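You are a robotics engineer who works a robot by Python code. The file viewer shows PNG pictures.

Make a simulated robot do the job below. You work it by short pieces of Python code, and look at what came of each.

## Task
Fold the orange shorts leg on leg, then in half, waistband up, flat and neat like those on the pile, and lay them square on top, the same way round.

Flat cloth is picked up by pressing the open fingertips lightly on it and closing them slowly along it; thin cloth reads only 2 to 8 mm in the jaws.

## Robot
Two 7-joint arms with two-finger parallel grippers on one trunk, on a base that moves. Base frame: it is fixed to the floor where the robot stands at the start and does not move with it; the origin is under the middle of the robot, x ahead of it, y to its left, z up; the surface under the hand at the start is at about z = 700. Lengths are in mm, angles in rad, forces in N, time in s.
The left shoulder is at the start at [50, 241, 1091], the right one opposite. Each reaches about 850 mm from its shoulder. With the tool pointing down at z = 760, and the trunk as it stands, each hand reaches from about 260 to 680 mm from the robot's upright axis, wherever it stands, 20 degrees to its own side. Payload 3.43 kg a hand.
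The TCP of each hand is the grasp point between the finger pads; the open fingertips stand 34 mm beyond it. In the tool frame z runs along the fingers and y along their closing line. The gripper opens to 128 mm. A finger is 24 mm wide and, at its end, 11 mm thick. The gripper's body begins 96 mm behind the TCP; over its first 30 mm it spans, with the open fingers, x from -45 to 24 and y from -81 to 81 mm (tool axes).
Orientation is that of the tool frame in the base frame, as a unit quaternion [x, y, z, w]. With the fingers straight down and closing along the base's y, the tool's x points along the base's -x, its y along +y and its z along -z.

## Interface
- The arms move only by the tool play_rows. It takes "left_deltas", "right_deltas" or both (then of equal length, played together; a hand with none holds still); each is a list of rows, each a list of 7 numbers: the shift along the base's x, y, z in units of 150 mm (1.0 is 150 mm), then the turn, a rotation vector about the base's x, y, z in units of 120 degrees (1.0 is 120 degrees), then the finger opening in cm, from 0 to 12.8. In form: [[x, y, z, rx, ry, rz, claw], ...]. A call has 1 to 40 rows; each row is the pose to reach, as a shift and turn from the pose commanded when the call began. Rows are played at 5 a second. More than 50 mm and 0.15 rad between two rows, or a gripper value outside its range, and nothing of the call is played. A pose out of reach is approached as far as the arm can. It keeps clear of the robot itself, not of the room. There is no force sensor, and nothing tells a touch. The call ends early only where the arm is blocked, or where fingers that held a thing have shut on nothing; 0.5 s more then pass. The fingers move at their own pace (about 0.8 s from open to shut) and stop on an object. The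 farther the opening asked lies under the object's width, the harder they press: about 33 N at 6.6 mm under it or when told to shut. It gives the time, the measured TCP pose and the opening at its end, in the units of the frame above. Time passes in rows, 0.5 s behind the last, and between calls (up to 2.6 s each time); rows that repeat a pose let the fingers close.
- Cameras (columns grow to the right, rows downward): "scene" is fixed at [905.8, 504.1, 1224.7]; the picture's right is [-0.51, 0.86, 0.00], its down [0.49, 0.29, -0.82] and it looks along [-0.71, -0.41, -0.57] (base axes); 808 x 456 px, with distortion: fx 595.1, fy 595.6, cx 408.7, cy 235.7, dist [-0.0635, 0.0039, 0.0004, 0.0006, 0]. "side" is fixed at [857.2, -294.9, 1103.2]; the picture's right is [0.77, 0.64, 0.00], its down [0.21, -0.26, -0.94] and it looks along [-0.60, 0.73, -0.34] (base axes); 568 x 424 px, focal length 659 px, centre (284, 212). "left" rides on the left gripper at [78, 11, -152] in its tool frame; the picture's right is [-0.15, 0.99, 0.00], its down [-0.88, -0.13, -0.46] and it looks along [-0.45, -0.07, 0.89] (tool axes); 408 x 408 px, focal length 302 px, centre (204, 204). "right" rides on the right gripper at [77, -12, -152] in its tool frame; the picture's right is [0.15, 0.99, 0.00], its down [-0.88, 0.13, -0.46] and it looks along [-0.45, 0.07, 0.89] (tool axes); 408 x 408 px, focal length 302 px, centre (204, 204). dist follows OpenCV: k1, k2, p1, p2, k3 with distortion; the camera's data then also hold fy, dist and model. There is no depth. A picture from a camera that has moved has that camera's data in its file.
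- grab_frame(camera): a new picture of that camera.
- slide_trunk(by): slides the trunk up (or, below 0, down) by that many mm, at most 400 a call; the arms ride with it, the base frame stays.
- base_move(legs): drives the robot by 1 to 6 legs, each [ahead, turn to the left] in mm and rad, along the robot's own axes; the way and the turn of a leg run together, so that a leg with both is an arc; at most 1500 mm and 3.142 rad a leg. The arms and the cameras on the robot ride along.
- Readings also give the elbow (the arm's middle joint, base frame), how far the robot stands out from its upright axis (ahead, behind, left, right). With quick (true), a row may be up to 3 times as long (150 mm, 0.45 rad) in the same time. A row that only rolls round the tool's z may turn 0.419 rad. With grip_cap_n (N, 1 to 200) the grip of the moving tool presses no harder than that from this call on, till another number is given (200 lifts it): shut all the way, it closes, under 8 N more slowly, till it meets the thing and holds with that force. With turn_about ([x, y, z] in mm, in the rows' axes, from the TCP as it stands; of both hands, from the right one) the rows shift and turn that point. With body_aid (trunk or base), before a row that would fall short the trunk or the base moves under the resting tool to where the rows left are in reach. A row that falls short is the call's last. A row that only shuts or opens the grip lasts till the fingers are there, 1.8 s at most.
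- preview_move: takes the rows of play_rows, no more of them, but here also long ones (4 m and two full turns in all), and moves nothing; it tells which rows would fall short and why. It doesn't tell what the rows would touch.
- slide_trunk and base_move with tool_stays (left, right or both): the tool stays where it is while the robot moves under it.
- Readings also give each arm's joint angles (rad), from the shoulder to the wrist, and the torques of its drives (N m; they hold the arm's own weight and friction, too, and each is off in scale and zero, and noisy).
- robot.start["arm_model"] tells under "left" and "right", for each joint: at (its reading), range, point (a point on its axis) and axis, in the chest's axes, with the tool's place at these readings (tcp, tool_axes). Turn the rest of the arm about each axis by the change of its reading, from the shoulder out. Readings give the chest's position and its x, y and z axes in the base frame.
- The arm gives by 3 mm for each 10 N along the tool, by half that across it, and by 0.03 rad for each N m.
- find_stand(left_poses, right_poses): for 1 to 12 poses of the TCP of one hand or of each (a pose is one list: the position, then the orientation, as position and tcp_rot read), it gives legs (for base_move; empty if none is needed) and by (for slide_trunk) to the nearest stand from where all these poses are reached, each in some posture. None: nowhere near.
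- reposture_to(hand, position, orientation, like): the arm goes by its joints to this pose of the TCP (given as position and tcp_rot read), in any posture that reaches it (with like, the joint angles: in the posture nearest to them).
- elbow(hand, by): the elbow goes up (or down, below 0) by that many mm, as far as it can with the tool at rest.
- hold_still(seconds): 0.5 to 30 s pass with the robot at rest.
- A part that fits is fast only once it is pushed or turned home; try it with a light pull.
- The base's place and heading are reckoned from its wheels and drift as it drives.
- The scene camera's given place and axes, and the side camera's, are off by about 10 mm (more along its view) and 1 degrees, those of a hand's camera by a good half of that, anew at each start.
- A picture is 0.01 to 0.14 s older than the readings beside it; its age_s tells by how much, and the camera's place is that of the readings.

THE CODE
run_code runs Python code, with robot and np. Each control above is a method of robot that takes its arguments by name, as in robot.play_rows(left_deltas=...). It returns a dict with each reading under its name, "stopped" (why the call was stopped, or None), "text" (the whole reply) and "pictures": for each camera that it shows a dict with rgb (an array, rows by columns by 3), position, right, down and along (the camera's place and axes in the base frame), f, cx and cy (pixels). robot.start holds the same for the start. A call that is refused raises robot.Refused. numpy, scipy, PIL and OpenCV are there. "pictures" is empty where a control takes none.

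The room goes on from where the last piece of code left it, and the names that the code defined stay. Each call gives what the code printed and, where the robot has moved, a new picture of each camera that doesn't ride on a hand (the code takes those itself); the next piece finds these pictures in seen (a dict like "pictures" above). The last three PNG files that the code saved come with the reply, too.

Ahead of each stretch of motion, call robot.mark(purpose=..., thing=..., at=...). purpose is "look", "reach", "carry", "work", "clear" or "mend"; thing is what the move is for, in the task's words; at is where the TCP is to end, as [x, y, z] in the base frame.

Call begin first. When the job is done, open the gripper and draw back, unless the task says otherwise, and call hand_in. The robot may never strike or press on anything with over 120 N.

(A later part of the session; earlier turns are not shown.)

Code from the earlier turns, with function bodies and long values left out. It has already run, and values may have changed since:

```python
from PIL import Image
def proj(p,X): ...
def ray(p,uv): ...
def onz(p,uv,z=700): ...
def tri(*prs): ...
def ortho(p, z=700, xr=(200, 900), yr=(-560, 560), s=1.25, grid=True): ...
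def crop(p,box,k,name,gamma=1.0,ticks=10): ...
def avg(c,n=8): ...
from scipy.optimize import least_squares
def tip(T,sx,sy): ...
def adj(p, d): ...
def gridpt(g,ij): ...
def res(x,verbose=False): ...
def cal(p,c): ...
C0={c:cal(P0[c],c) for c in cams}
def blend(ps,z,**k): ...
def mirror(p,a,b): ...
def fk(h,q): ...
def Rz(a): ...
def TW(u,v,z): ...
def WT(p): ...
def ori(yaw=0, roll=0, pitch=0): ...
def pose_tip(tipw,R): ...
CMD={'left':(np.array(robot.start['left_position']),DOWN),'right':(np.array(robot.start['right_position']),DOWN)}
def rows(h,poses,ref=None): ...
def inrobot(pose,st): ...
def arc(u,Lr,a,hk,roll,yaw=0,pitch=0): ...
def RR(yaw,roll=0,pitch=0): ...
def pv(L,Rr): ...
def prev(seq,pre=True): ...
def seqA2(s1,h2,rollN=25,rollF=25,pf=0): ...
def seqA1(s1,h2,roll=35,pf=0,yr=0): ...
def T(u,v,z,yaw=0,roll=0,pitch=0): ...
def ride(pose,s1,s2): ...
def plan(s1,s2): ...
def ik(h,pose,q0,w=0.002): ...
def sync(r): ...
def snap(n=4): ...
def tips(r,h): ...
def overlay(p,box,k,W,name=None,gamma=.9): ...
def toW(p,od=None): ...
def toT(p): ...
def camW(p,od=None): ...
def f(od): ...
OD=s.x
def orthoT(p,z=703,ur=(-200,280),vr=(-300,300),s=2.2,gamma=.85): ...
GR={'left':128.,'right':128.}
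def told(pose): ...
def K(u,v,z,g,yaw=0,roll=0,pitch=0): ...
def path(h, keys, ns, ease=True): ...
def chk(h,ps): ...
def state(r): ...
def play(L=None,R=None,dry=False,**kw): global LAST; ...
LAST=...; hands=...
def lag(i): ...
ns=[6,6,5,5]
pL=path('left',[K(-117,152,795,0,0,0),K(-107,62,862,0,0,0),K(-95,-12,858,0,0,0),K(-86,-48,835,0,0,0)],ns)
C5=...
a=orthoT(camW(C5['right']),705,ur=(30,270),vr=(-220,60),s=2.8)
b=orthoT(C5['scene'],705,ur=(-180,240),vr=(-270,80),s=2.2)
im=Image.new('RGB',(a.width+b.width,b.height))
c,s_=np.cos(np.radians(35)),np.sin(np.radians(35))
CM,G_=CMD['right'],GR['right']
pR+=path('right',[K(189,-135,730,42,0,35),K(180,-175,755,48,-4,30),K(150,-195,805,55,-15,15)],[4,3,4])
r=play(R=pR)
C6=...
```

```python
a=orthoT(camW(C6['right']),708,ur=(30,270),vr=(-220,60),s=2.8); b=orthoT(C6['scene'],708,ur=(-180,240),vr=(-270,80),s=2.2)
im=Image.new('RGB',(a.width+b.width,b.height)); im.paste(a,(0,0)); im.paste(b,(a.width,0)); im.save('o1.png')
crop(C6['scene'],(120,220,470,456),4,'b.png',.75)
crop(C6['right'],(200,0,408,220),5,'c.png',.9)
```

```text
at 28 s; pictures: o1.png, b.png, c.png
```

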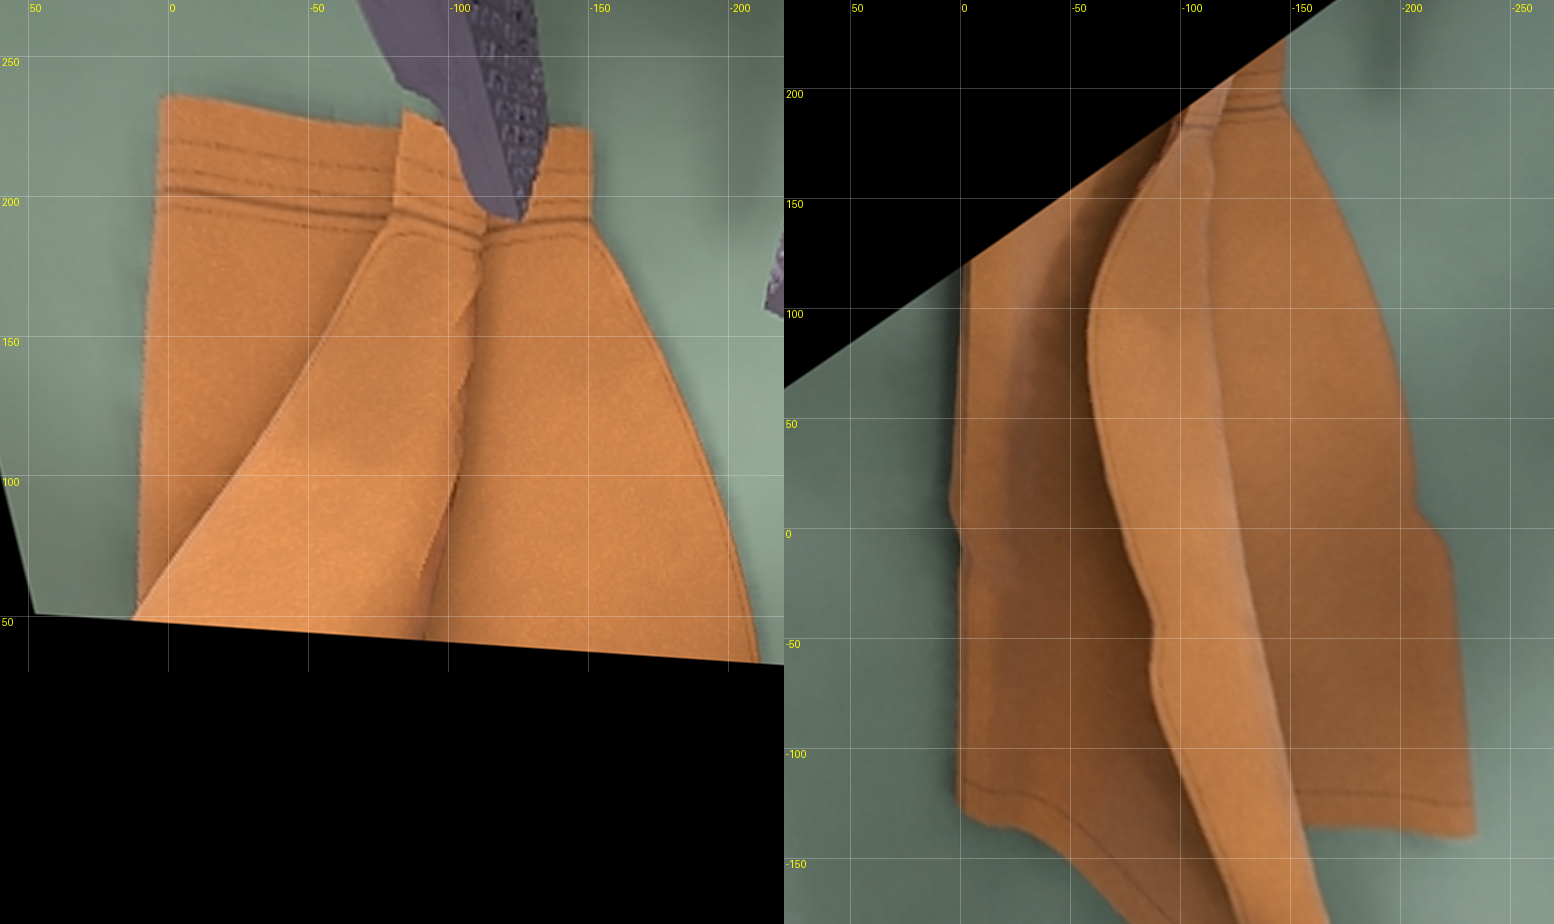

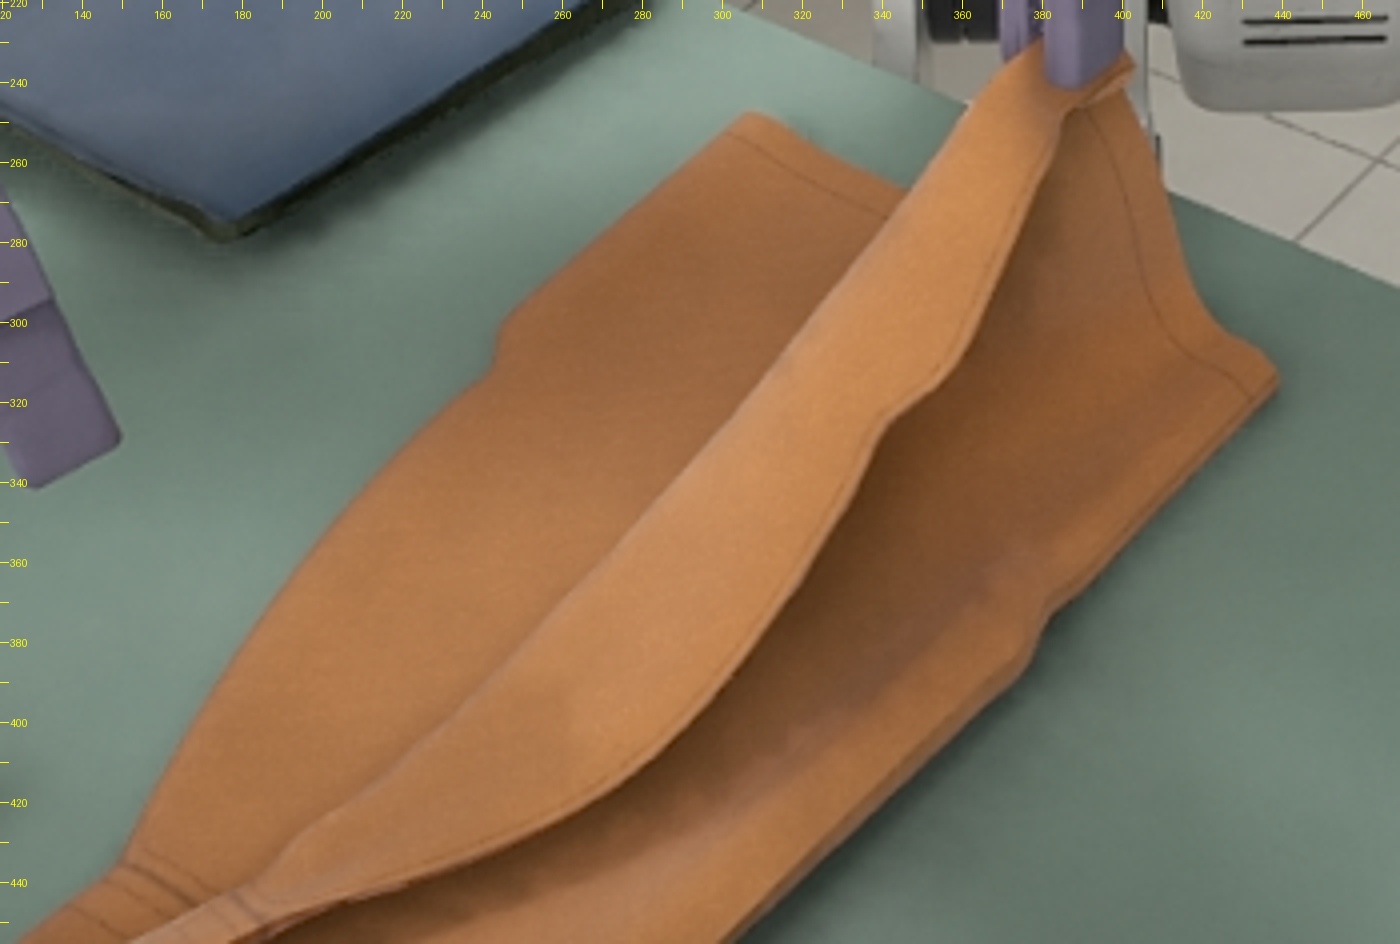

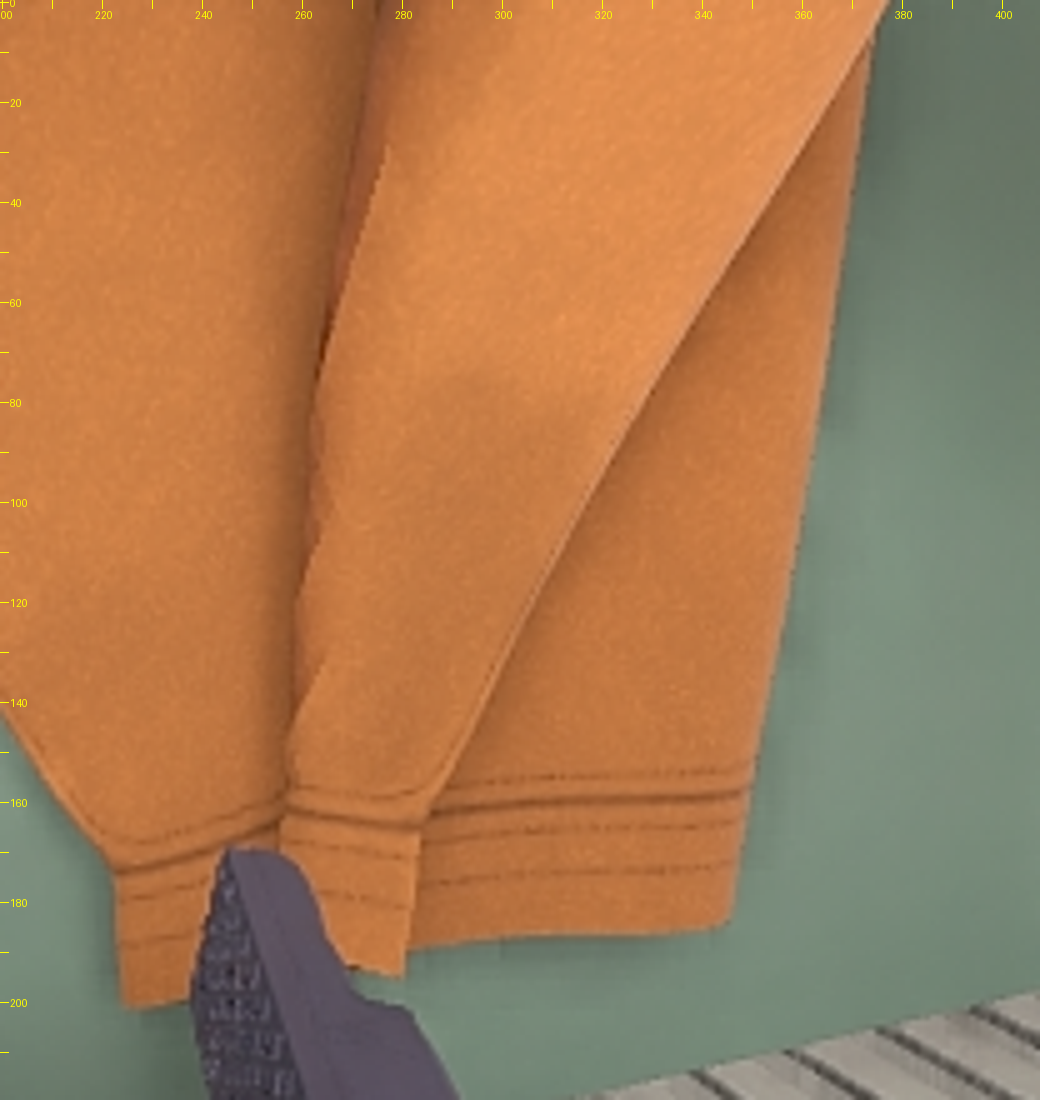

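```python
import re
def stand(r=None):
    r=r or LAST; return (r['chest position'][0],r['chest position'][1],np.degrees(r['robot x, y, heading'][2]))
def prev2(seq):
    sn=stand()
    L=[ride(l[:2],st,sn)+(40,) for st,l,r in seq]; Rr=[ride(r[:2],st,sn)+(40,) for st,l,r in seq]
    return re.sub(r'; with body_aid[^)]*','',pv(L,Rr))
def after(s,d,a):
    a_=np.radians(a); ch=d*np.sin(a_/2)/(a_/2) if a else d; m=np.radians(s[2])+a_/2
    return (s[0]+ch*np.cos(m),s[1]+ch*np.sin(m),s[2]+a)
s1=stand()
for d,a in[(-85,-52),(-70,-52),(-70,-56)]:
    s2=after(s1,d,a); sm=after(s1,d/2,a/2); Lm=CMD['left']; Ru=CMD['right']; Ru2=ride(Ru,s1,s2)
    q=[(sm,Lm,ride(Ru,s1,sm)),(s2,Lm,Ru2),(s2,K(-102,-130,790,0,0,22),Ru2),(s2,K(-115,-183,716,0,0,35),Ru2),(s2,K(-115,-240,740,0,0,35),Ru2),
       (s2,K(45,-60,760,0,90),Ru2),(s2,K(45,-60,708,0,90),Ru2),(s2,K(45,-225,712,0,90),Ru2),
       (s2,K(33,-15,770,0,90),K(33,-192,770,0,-90)),(s2,K(33,-15,702,0,90),K(33,-192,702,0,-90)),
       (s2,K(33,-15,900,0,90),K(33,-192,900,0,-90)),(s2,K(15,-290,900,0,45,-15),K(-112,-417,900,0,-135,-15)),(s2,K(2,-560,870,0,0,-40),K(-177,-560,870,0,-180,-40)),
       (s2,K(2,-440,820,0,0,-45),K(-177,-440,820,0,-180,-45)),(s2,K(2,-340,738,0,0,-48),K(-177,-340,738,0,-180,-48)),(s2,K(2,-295,750,0,0,-48),K(-177,-295,750,0,-180,-48))]
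    print(np.round(s2),prev2(q),'\n',toW(Ru2[0]).round())
```

```text
[ 67. 104. -18.] right hand would fall short: row 16 (row 16: the arm would meet the robot's body; short by 10.0 mm and 0.0 rad; no clear posture reaches the last pose from here) 
 [ 327. -374.  838.]
[ 81. 106. -18.] right hand would fall short: row 16 (row 16: the arm would meet the robot's body; short by 9.0 mm and 0.0 rad; no clear posture reaches the last pose from here) 
 [ 341. -372.  838.]
[ 81. 108. -22.] right hand would fall short: row 16 (row 16: the arm would meet the robot's body; short by 20.0 mm and 0.0 rad; no clear posture reaches the last pose from here) 
 [ 307. -387.  838.]
at 28 s; pictures: scene, side
```

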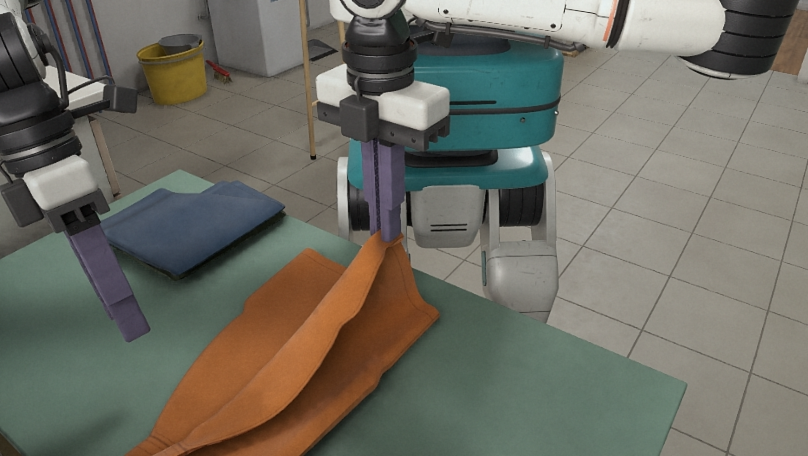

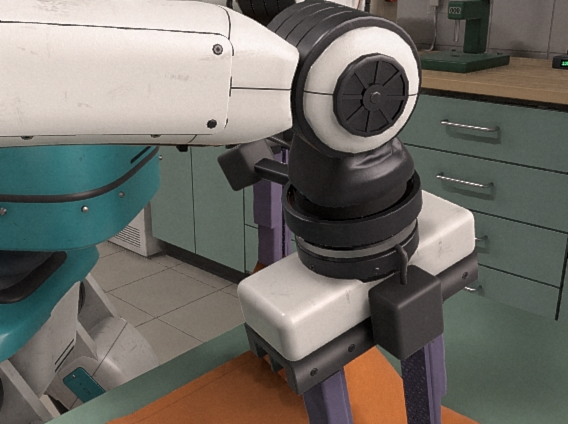

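```python
robot.mark(purpose='work',thing='orange shorts, fold leg on leg',at=[float(v) for v in K(-115,-183,716,0,0,35)[0]])
r=robot.base_move(legs=[[-80,float(np.radians(-50))]],tool_stays='left'); LAST=r
print(r['text']); state(r); sync(r)
C7=snap(); hands(C7)
W=np.r_[tips(r,'left'),tips(r,'right')]; W=np.array([toW(w) for w in W])
a=overlay(C7['scene'],(340,190,440,270),7,W); b=overlay(C7['side'],(220,160,340,280),6,W); c=overlay(C7['scene'],(80,30,260,180),5,W)
im=Image.new('RGB',(1620,1320)); im.paste(a,(0,0)); im.paste(b,(900,0)); im.paste(c,(0,570)); im.save('b.png')
```

```text
time: 36.2
left_position: [458.2, 190.3, 868.9]
left_tcp_rot: [0.037, 0.999, 0.0, -0.001]
left_opening: 3.7
left_joint angles: [1.471, 0.948, -1.428, 2.257, -1.576, 1.656, -1.609]
left_joint torques: [7.69, 0.08, 4.17, -0.47, -0.02, 0.01, 0.01]
left_elbow: [449.0, 490.0, 1080.0]
right_position: [342.9, -368.2, 837.7]
right_tcp_rot: [0.561, 0.817, 0.125, 0.044]
right_opening: 55.8
right_joint angles: [1.37, 1.497, -1.464, 2.012, -1.513, 1.25, -1.747]
right_joint torques: [8.8, 1.59, 7.55, -0.68, 0.18, -0.13, 0.02]
right_elbow: [-4.0, -449.0, 1090.0]
trunk travel left (down, up): [-268.0, 133.0]
robot x, y, heading: [68.8, 103.8, -0.304]
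stands out: [450.0, 280.0, 540.0, 610.0]
chest position: [71.2, 102.7, 1096.5]
chest axes: [[0.9552, -0.2961, 0.0], [0.2961, 0.9552, 0.0], [0.0, 0.0, 1.0]]
left tip uvz [-83.7 -56.5 834.9] open 3.7 err [ 2.  -8.6 -0.1] q [1.471, 0.948, -1.428, 2.257, -1.576, 1.656, -1.609] tq [7.69, 0.08, 4.17, -0.47, -0.02, 0.01, 0.01]
right tip uvz [-165.9 -614.2  804.9] open 55.8 err [-3.418e+02 -4.005e+02 -1.000e-01] q [1.37, 1.497, -1.464, 2.012, -1.513, 1.25, -1.747] tq [8.8, 1.59, 7.55, -0.68, 0.18, -0.13, 0.02]
t 36.2 chest [71.2, 102.7, 1096.5] stopped None
at 36 s; pictures: scene, side, a.png, b.png
```

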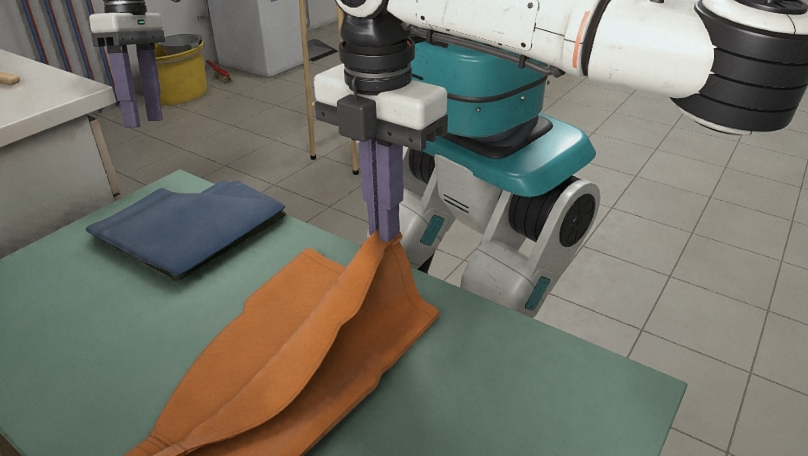

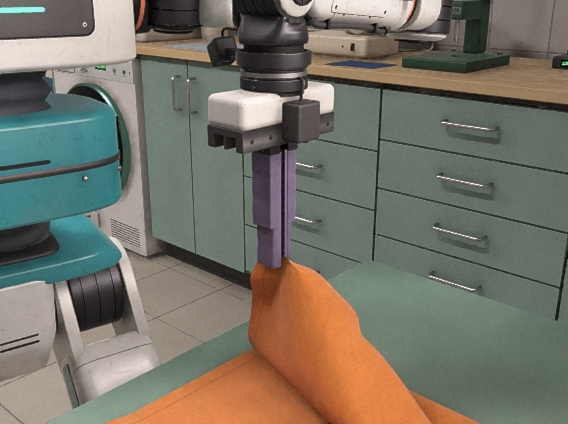

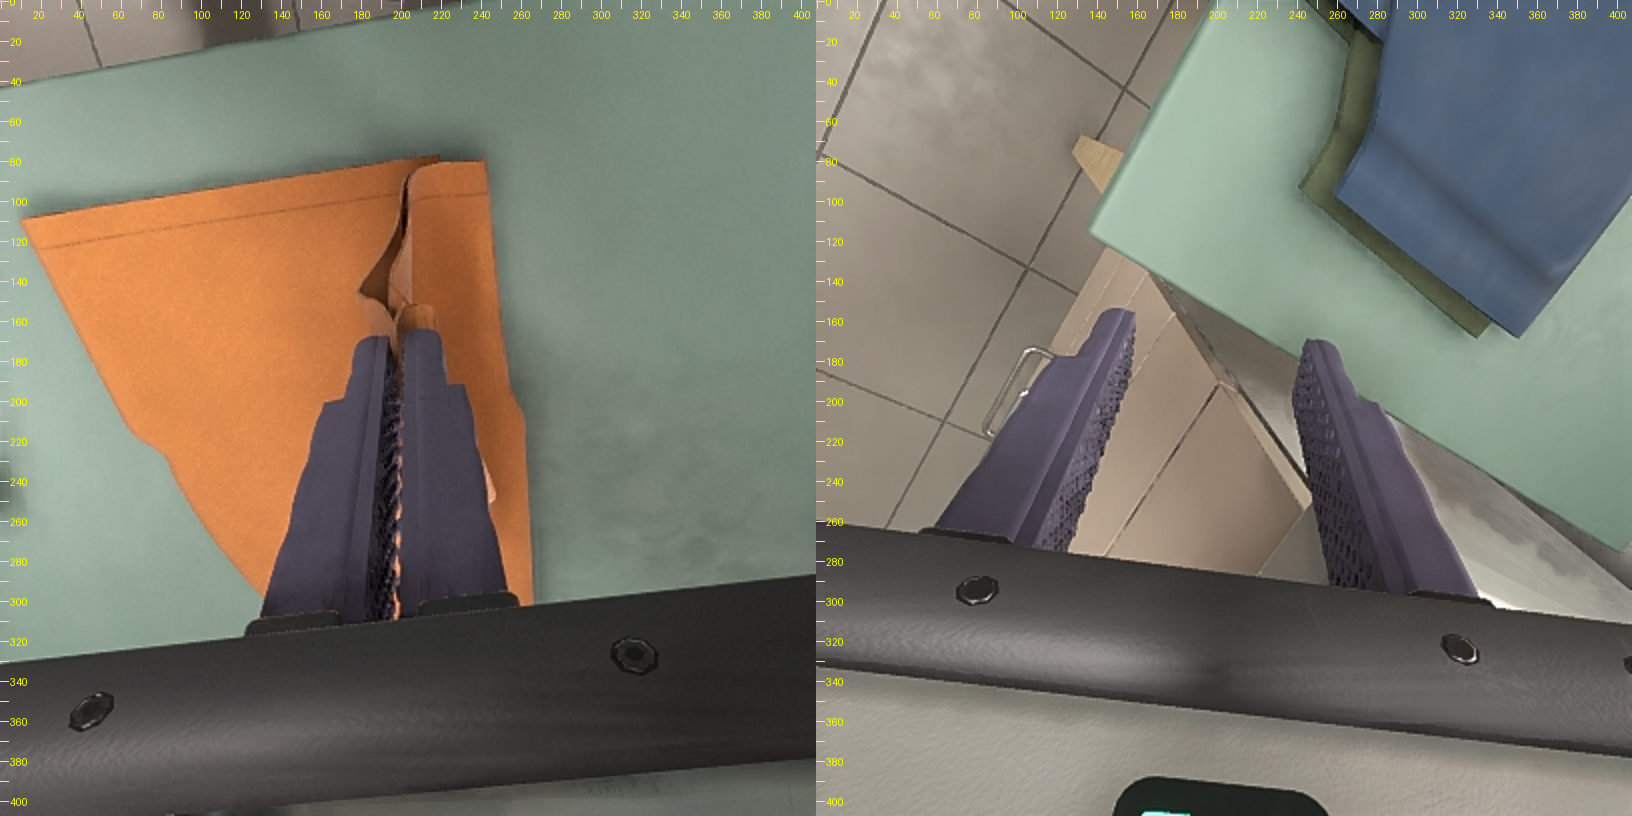

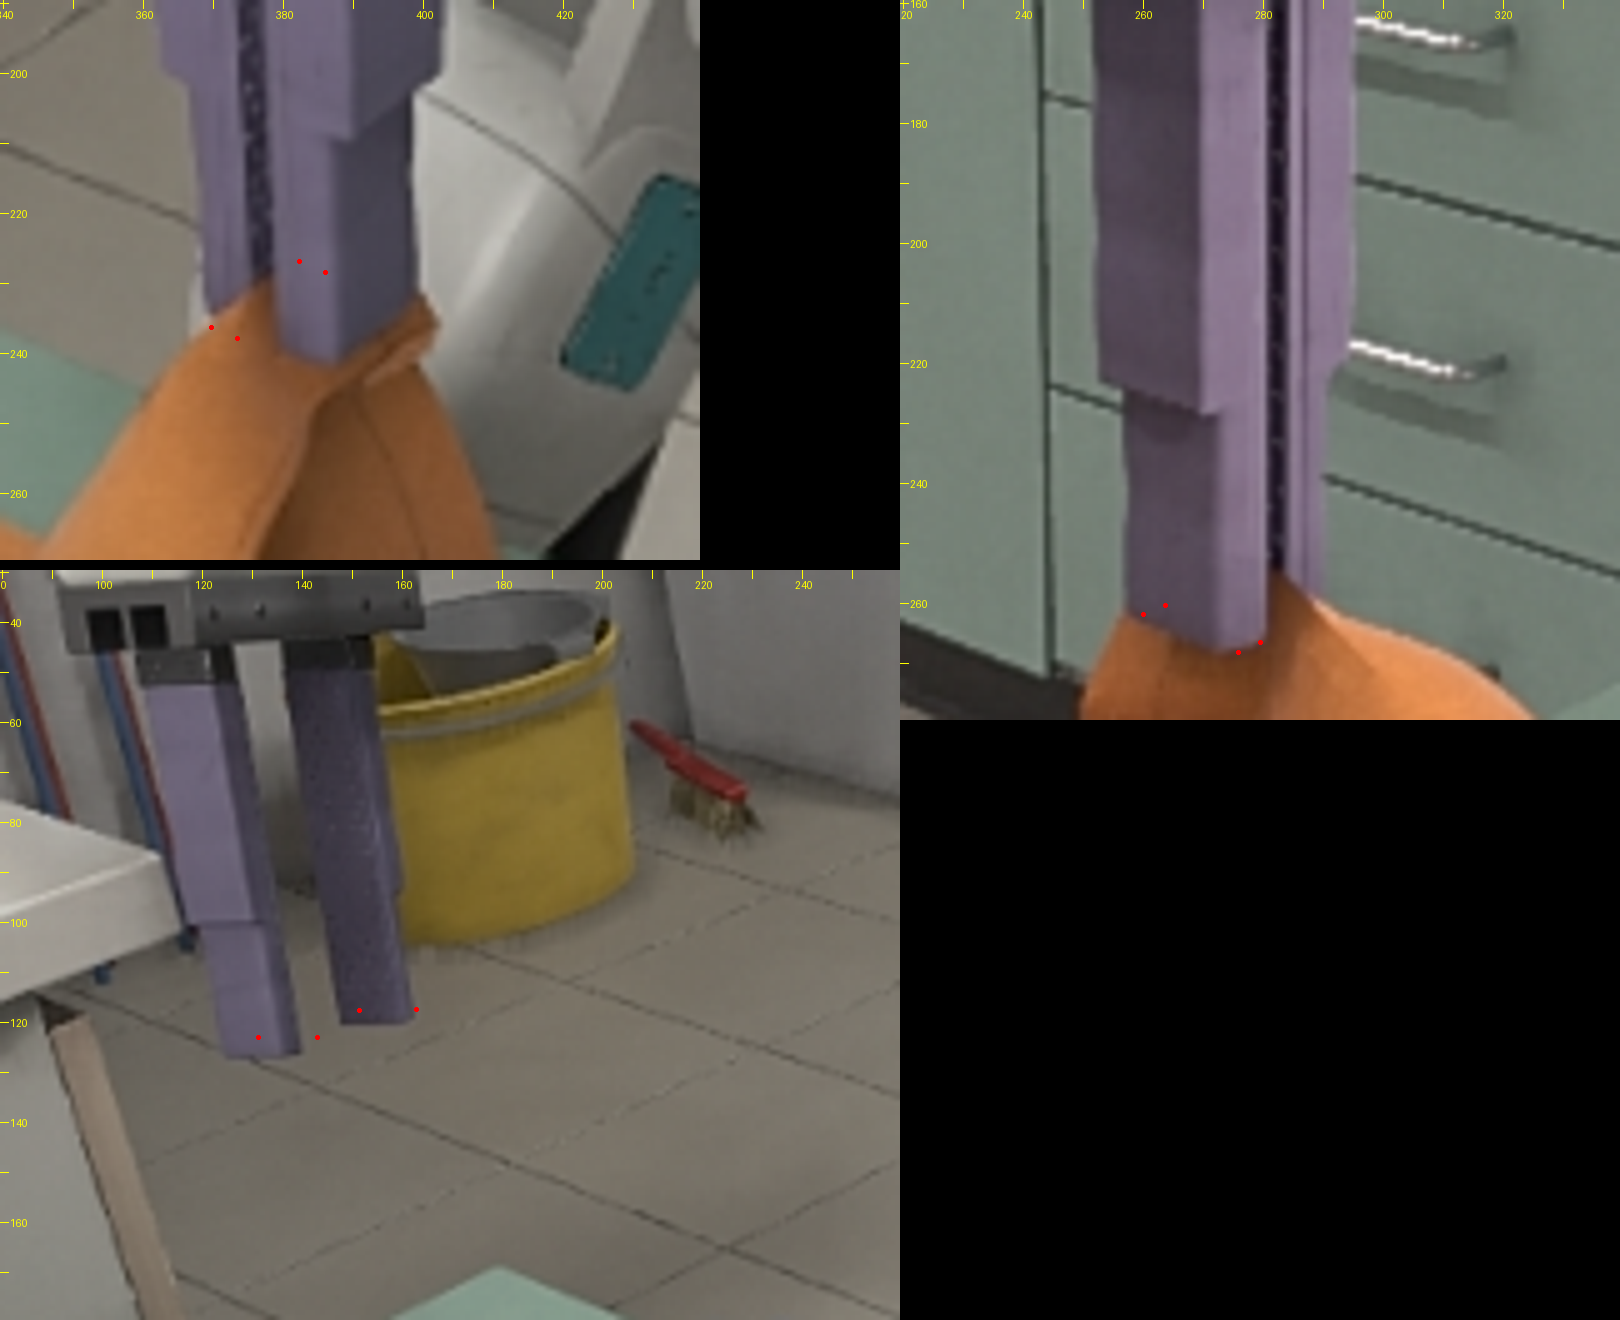

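```python
tl,tr=tips(r,'left'),tips(r,'right')
for X in tr: print(proj(C7['scene'],toW(X))[0].round(1))
T2=onz(C0['scene'],(179.2,168.5),699)
fx=[('scene',tl[2],(379.5,239.9)),('side',tl[0],(280.3,266.7)),('scene',tr[2],(147.5,120.1)),('scene',tr[3],(162.3,120.1)),('scene',tr[1],(139.7,126.1))]
hx=[('right',T2,(135.5,115))]
def f(od): return np.concatenate([proj(C7[c],toW(X,od))[0]-uv for c,X,uv in fx]+[proj(camW(C7[c],od),X)[0]-uv for c,X,uv in hx])
s=least_squares(f,OD,x_scale=[1,1,.002],loss='soft_l1'); OD=s.x; print(OD,s.fun.round(1))
state(r)
for n,a,b in[('wb near',(161,188),(259,97.5)),('wb far',(86,228.5),(351,168))]:
    X,e=tri((C0['scene'],a),(camW(C7['right']),b)); print(n,np.r_[WT(X),X[2]].round(1),e)
a=orthoT(camW(C7['right']),725,ur=(-230,50),vr=(-620,-300),s=2.4); b=orthoT(C0['scene'],725,ur=(-230,50),vr=(-620,-300),s=2.4)
im=Image.new('RGB',(a.width+b.width,b.height)); im.paste(a,(0,0)); im.paste(b,(a.width,0)); im.save('o1.png')
orthoT(camW(C7['left']),704,ur=(-200,120),vr=(-270,80),s=2.6).save('o2.png')
```

```text
[151.4 117.5]
[162.7 117.4]
[131.2 123. ]
[143.  122.9]
[0.57599826 2.54103183 0.01005616] [ -0.1  -0.1   0.2  -1.  -19.8   6.1 -22.5   5.9  19.5  -5.8   0.7   0.4]
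left tip uvz [-84.5 -49.1 834.9] open 3.7 err [0. 0. 0.] q [1.471, 0.948, -1.428, 2.257, -1.576, 1.656, -1.609] tq [7.69, 0.08, 4.17, -0.47, -0.02, 0.01, 0.01]
right tip uvz [-154.9 -608.4  804.9] open 55.8 err [0. 0. 0.] q [1.37, 1.497, -1.464, 2.012, -1.513, 1.25, -1.747] tq [8.8, 1.59, 7.55, -0.68, 0.18, -0.13, 0.02]
t 36.2 chest [71.2, 102.7, 1096.5] stopped None
wb near [-112.9 -532.5  723.2] [1.5, 1.5]
wb far [  27.5 -530.4  723.1] [0.7, 0.7]
at 36 s; pictures: o1.png, o2.png
```

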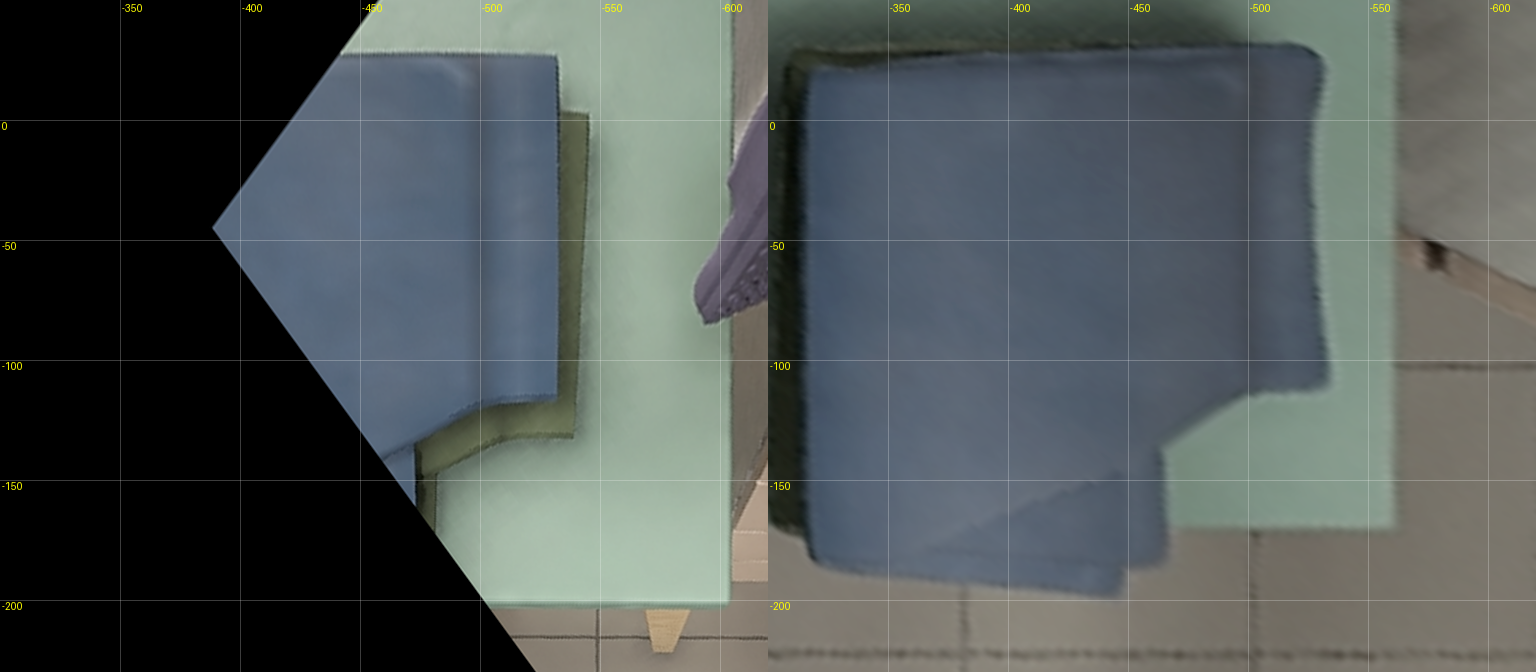

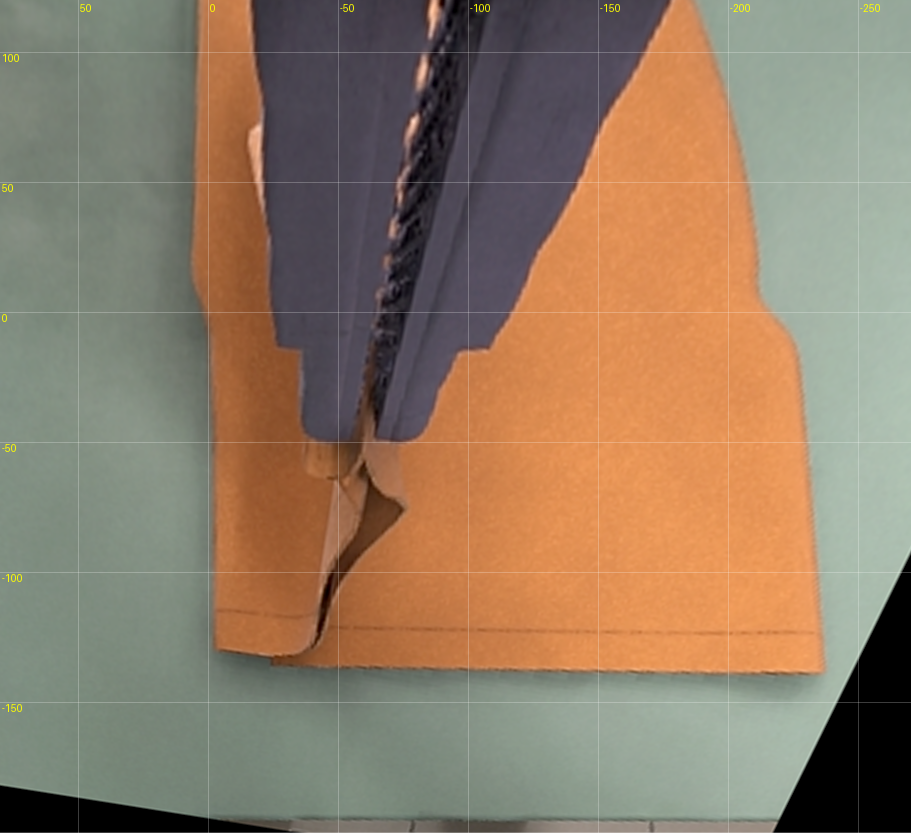

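```python
fx=[('scene',tl[2],(379.5,239.9)),('side',tl[0],(280.3,266.7)),('scene',tr[0],(147.5,120.1)),('scene',tr[1],(162.3,120.1)),('scene',tr[3],(139.7,126.1))]
s=least_squares(f,OD,x_scale=[1,1,.002],loss='soft_l1'); OD=s.x; print(OD,s.fun.round(1))
GR['left']=0; GR['right']=55
robot.mark(purpose='work',thing='orange shorts, hem on hem',at=[float(v) for v in K(-117,-185,715,0,0,25)[0]])
pL=path('left',[K(-101,-125,800,0,0,12),K(-114,-175,738,0,0,22),K(-117,-185,715,0,0,25)],[6,5,3])
print(chk('left',pL))
r=play(L=pL)
if r:
    C8=snap()
    a=orthoT(camW(C8['left']),706,ur=(-180,60),vr=(-290,30),s=2.4); b=orthoT(C8['scene'],708,ur=(-180,240),vr=(-270,80),s=2.2)
    im=Image.new('RGB',(a.width+b.width,b.height)); im.paste(a,(0,0)); im.paste(b,(a.width,0)); im.save('o1.png')
```

```text
[0.65880344 2.57408892 0.01022889] [-0.2 -0.1  0.3 -1.   0.1  0.4 -3.2  0.2 -0.  -0.   0.5  0.3]
(np.float64(20.1), 0.046)
left tip uvz [-117.3 -184.6  715.2] open 3.8 err [-0.3  0.5  0.3] q [1.426, 0.049, -1.845, 1.606, -1.625, 1.719, -1.312] tq [9.1, -0.73, 4.51, 0.58, 0.05, 0.14, 0.09]
right tip uvz [-154.8 -608.5  804.9] open 55.8 err [-0.1 -0.1  0. ] q [1.374, 1.499, -1.463, 2.012, -1.51, 1.255, -1.745] tq [8.16, 1.93, 7.42, -0.54, 0.29, -0.23, -0.05]
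t 39.3 chest [71.2, 102.7, 1094.5] stopped None
at 39 s; pictures: scene, side, o1.png
```

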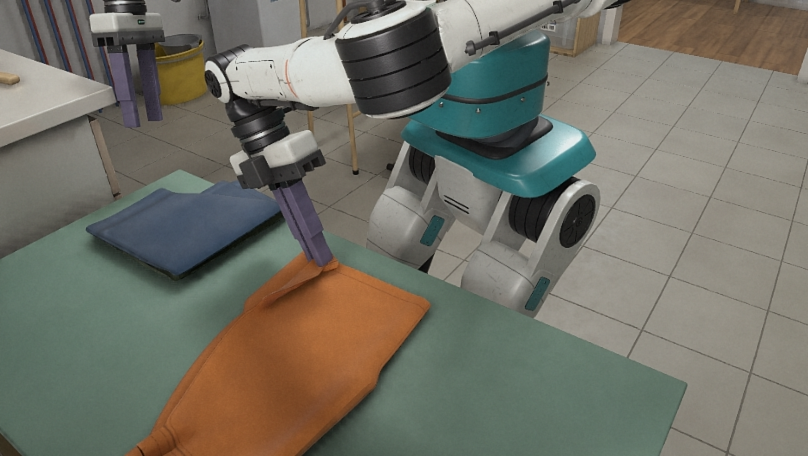

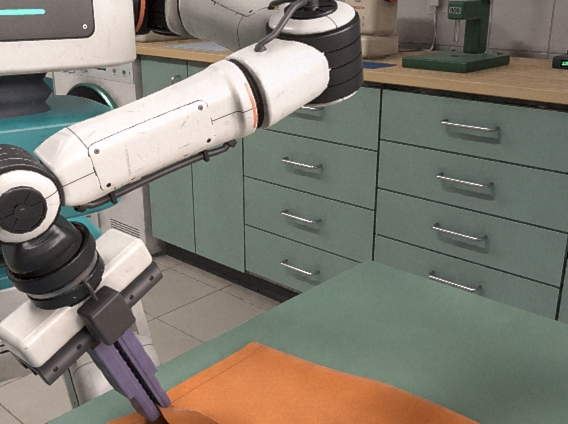

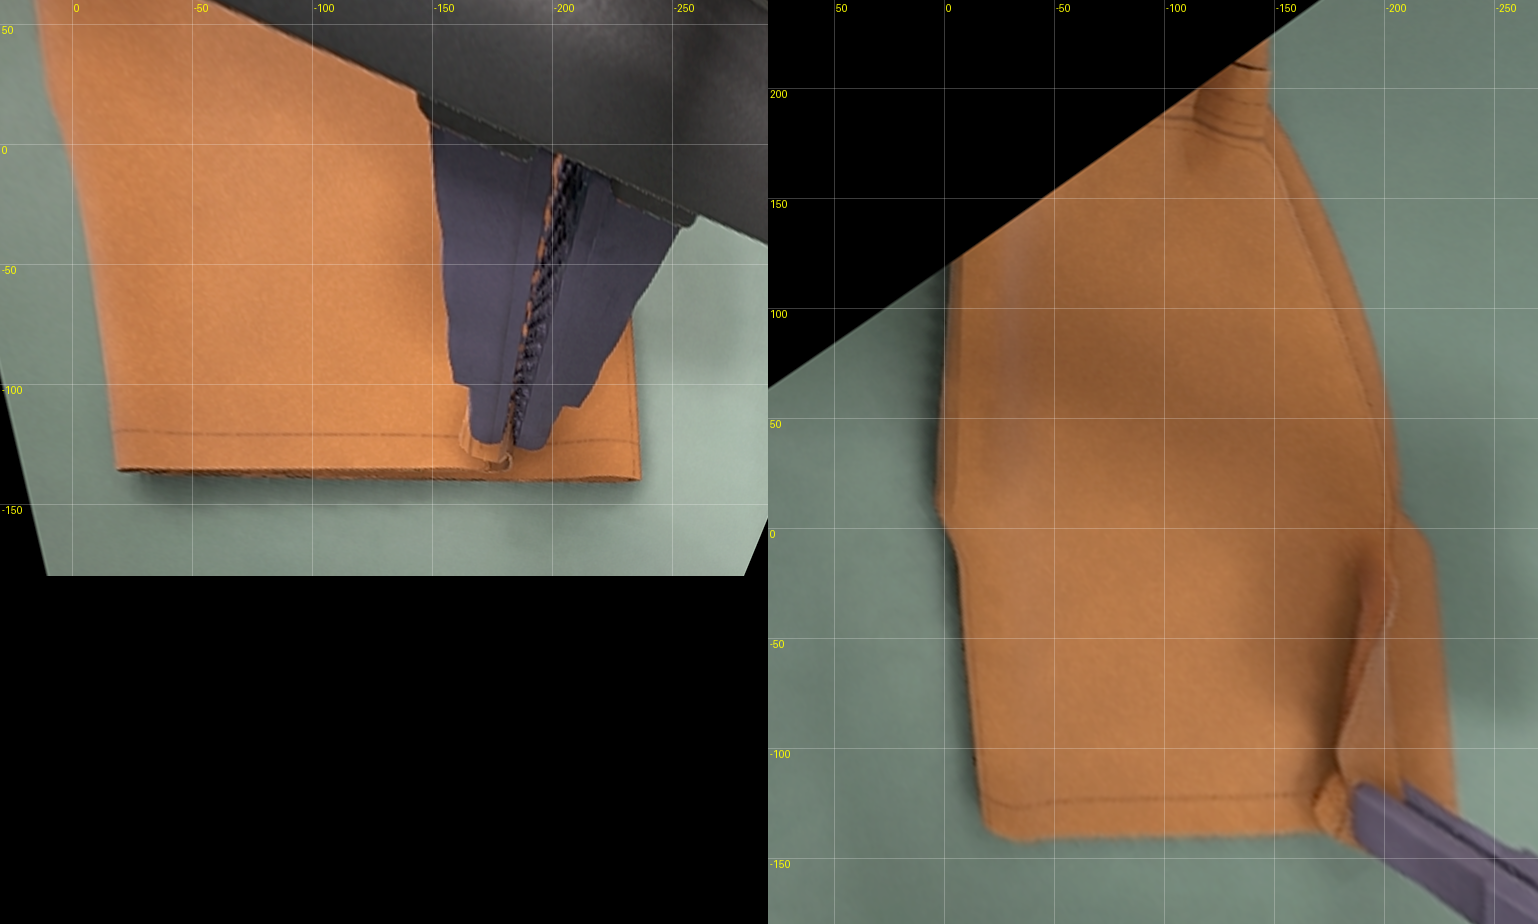

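```python
robot.mark(purpose='clear',thing='orange shorts, hem corner',at=[float(v) for v in K(-70,-190,815,60,25,0)[0]])
c,s_=np.cos(np.radians(25)),np.sin(np.radians(25))
pL=[K(-118,-188,714,0,0,25)]+[K(-118,-188+c*d,714+s_*d,g,0,25) for d,g in[(0,14),(3,26),(8,36),(12,40),(15,40)]]
CM,G_=CMD['left'],GR['left']; CMD['left'],GR['left']=pL[-1][:2],40
pL+=path('left',[K(-118,-215,720,40,0,22),K(-115,-248,742,44,3,16),K(-70,-190,815,56,28,0)],[4,3,6])
CMD['left'],GR['left']=CM,G_
print(chk('left',pL))
r=play(L=pL)
if r:
    C9=snap()
    a=orthoT(camW(C9['left']),706,ur=(-180,240),vr=(-290,60),s=2.2); b=orthoT(C9['scene'],706,ur=(-180,240),vr=(-290,60),s=2.2)
    im=Image.new('RGB',(a.width+b.width,b.height)); im.paste(a,(0,0)); im.paste(b,(a.width,0)); im.save('o1.png')
    crop(C9['scene'],(120,220,470,456),4,'b.png',.75)
```

```text
(np.float64(25.5), 0.119)
left tip uvz [ -70.1 -190.1  815.2] open 56.6 err [ 0.  -0.2  0.2] q [1.546, 0.456, -1.574, 1.913, -1.593, 1.566, -0.963] tq [9.27, -0.47, 4.6, -0.56, -0.02, 0.06, 0.0]
right tip uvz [-154.9 -608.5  804.9] open 55.8 err [-0.2 -0.1  0. ] q [1.374, 1.499, -1.463, 2.012, -1.51, 1.255, -1.745] tq [8.68, 1.62, 7.42, -0.1, 0.22, -0.19, 0.01]
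t 43.9 chest [71.2, 102.7, 1094.5] stopped None
at 44 s; pictures: scene, side, o1.png, b.png
```

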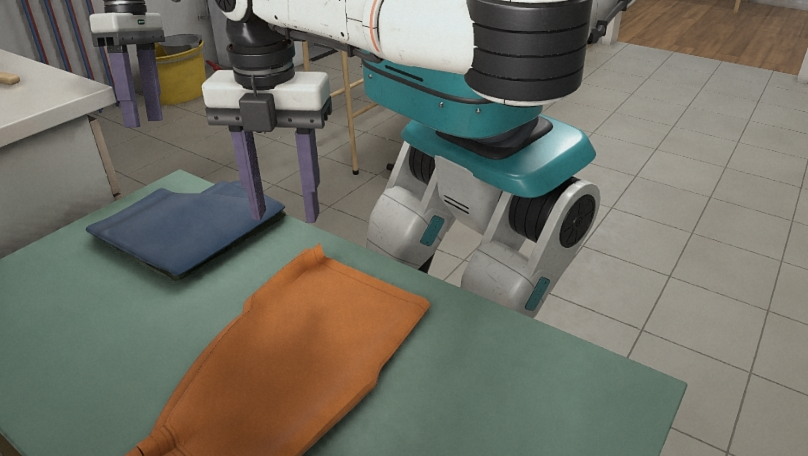

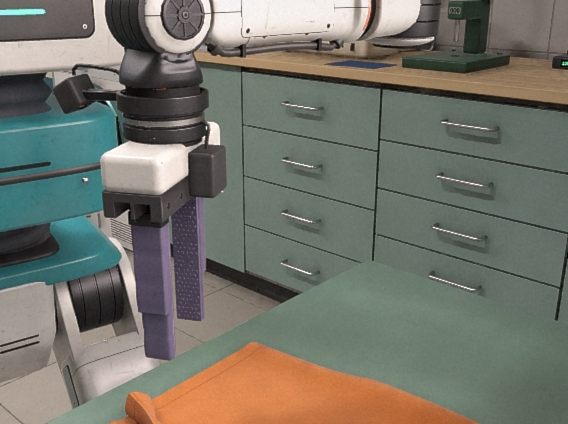

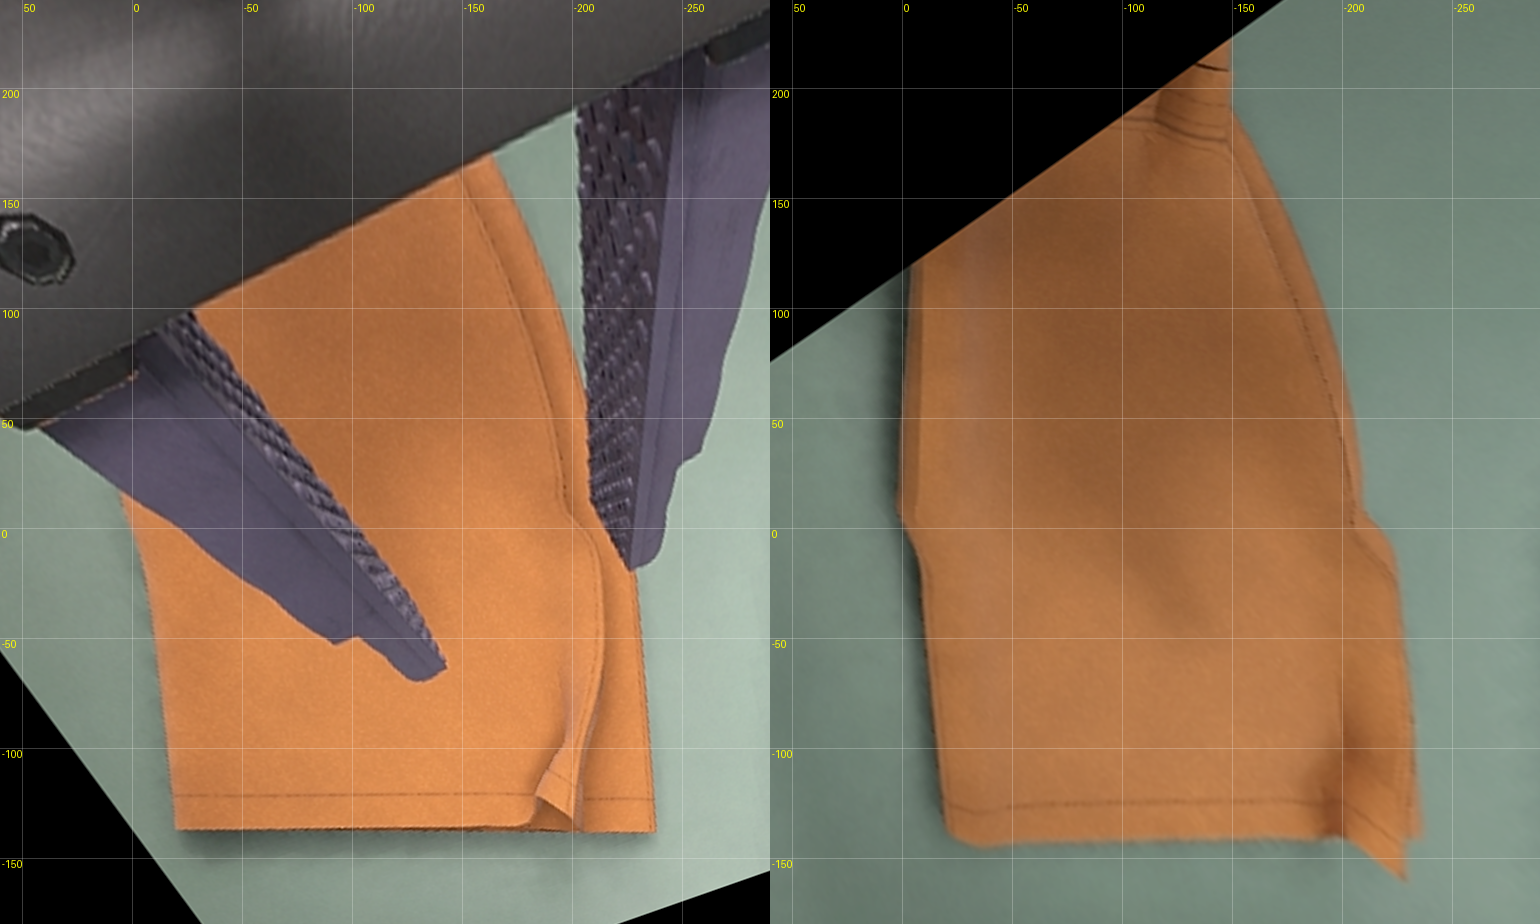

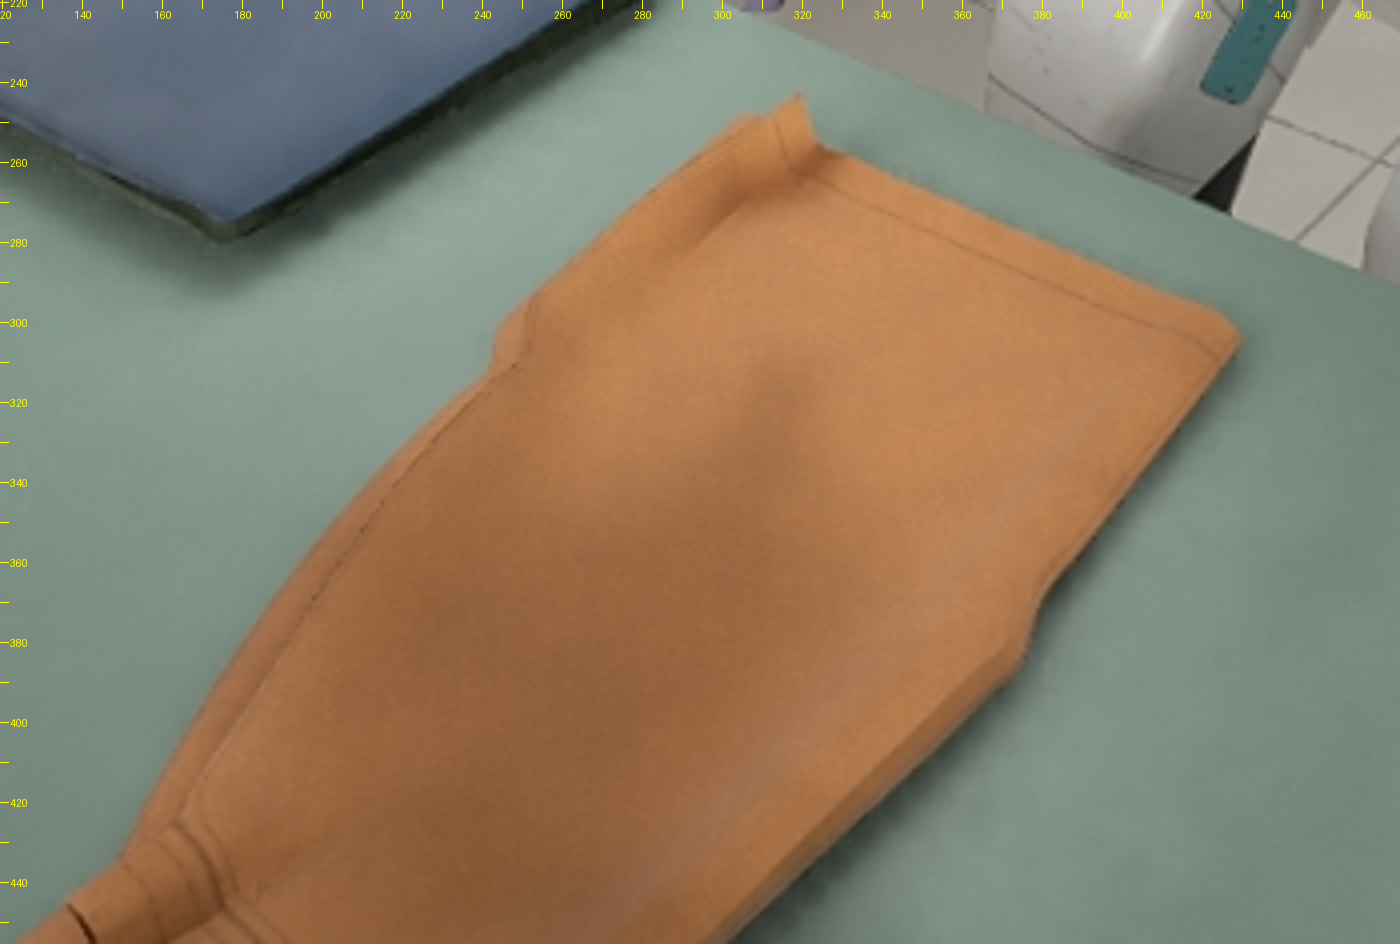

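```python
a=crop(C9['side'],(100,375,200,424),8,None,.9); b=crop(C9['scene'],(120,400,220,456),8,None,.6)
im=Image.new('RGB',(1600,448)); im.paste(a,(0,0)); im.paste(b,(800,0)); im.save('a.png')
crop(C9['left'],(0,40,408,330),3,'b.png',.9)
pl=proj(camW(C9['left']),TW(240-795/2.2,60-538/2.2,706))[0]
X,e=tri((C9['scene'],(319,242.5)),(camW(C9['left']),pl)); print(np.r_[WT(X),X[2]].round(1),e,proj(C9['side'],X)[0])
pl=proj(camW(C9['left']),TW(240-512/2.2,60-566/2.2,706))[0]
X,e=tri((C9['scene'],(249,310)),(camW(C9['left']),pl)); print('top notch',np.r_[WT(X),X[2]].round(1),e)
```

```text
[-123.4 -189.4  744.1] [1.4, 1.4] [145.40180212 381.78748656]
top notch [   4.5 -198.1  712.2] [0.6, 0.6]
at 44 s; pictures: a.png, b.png
```

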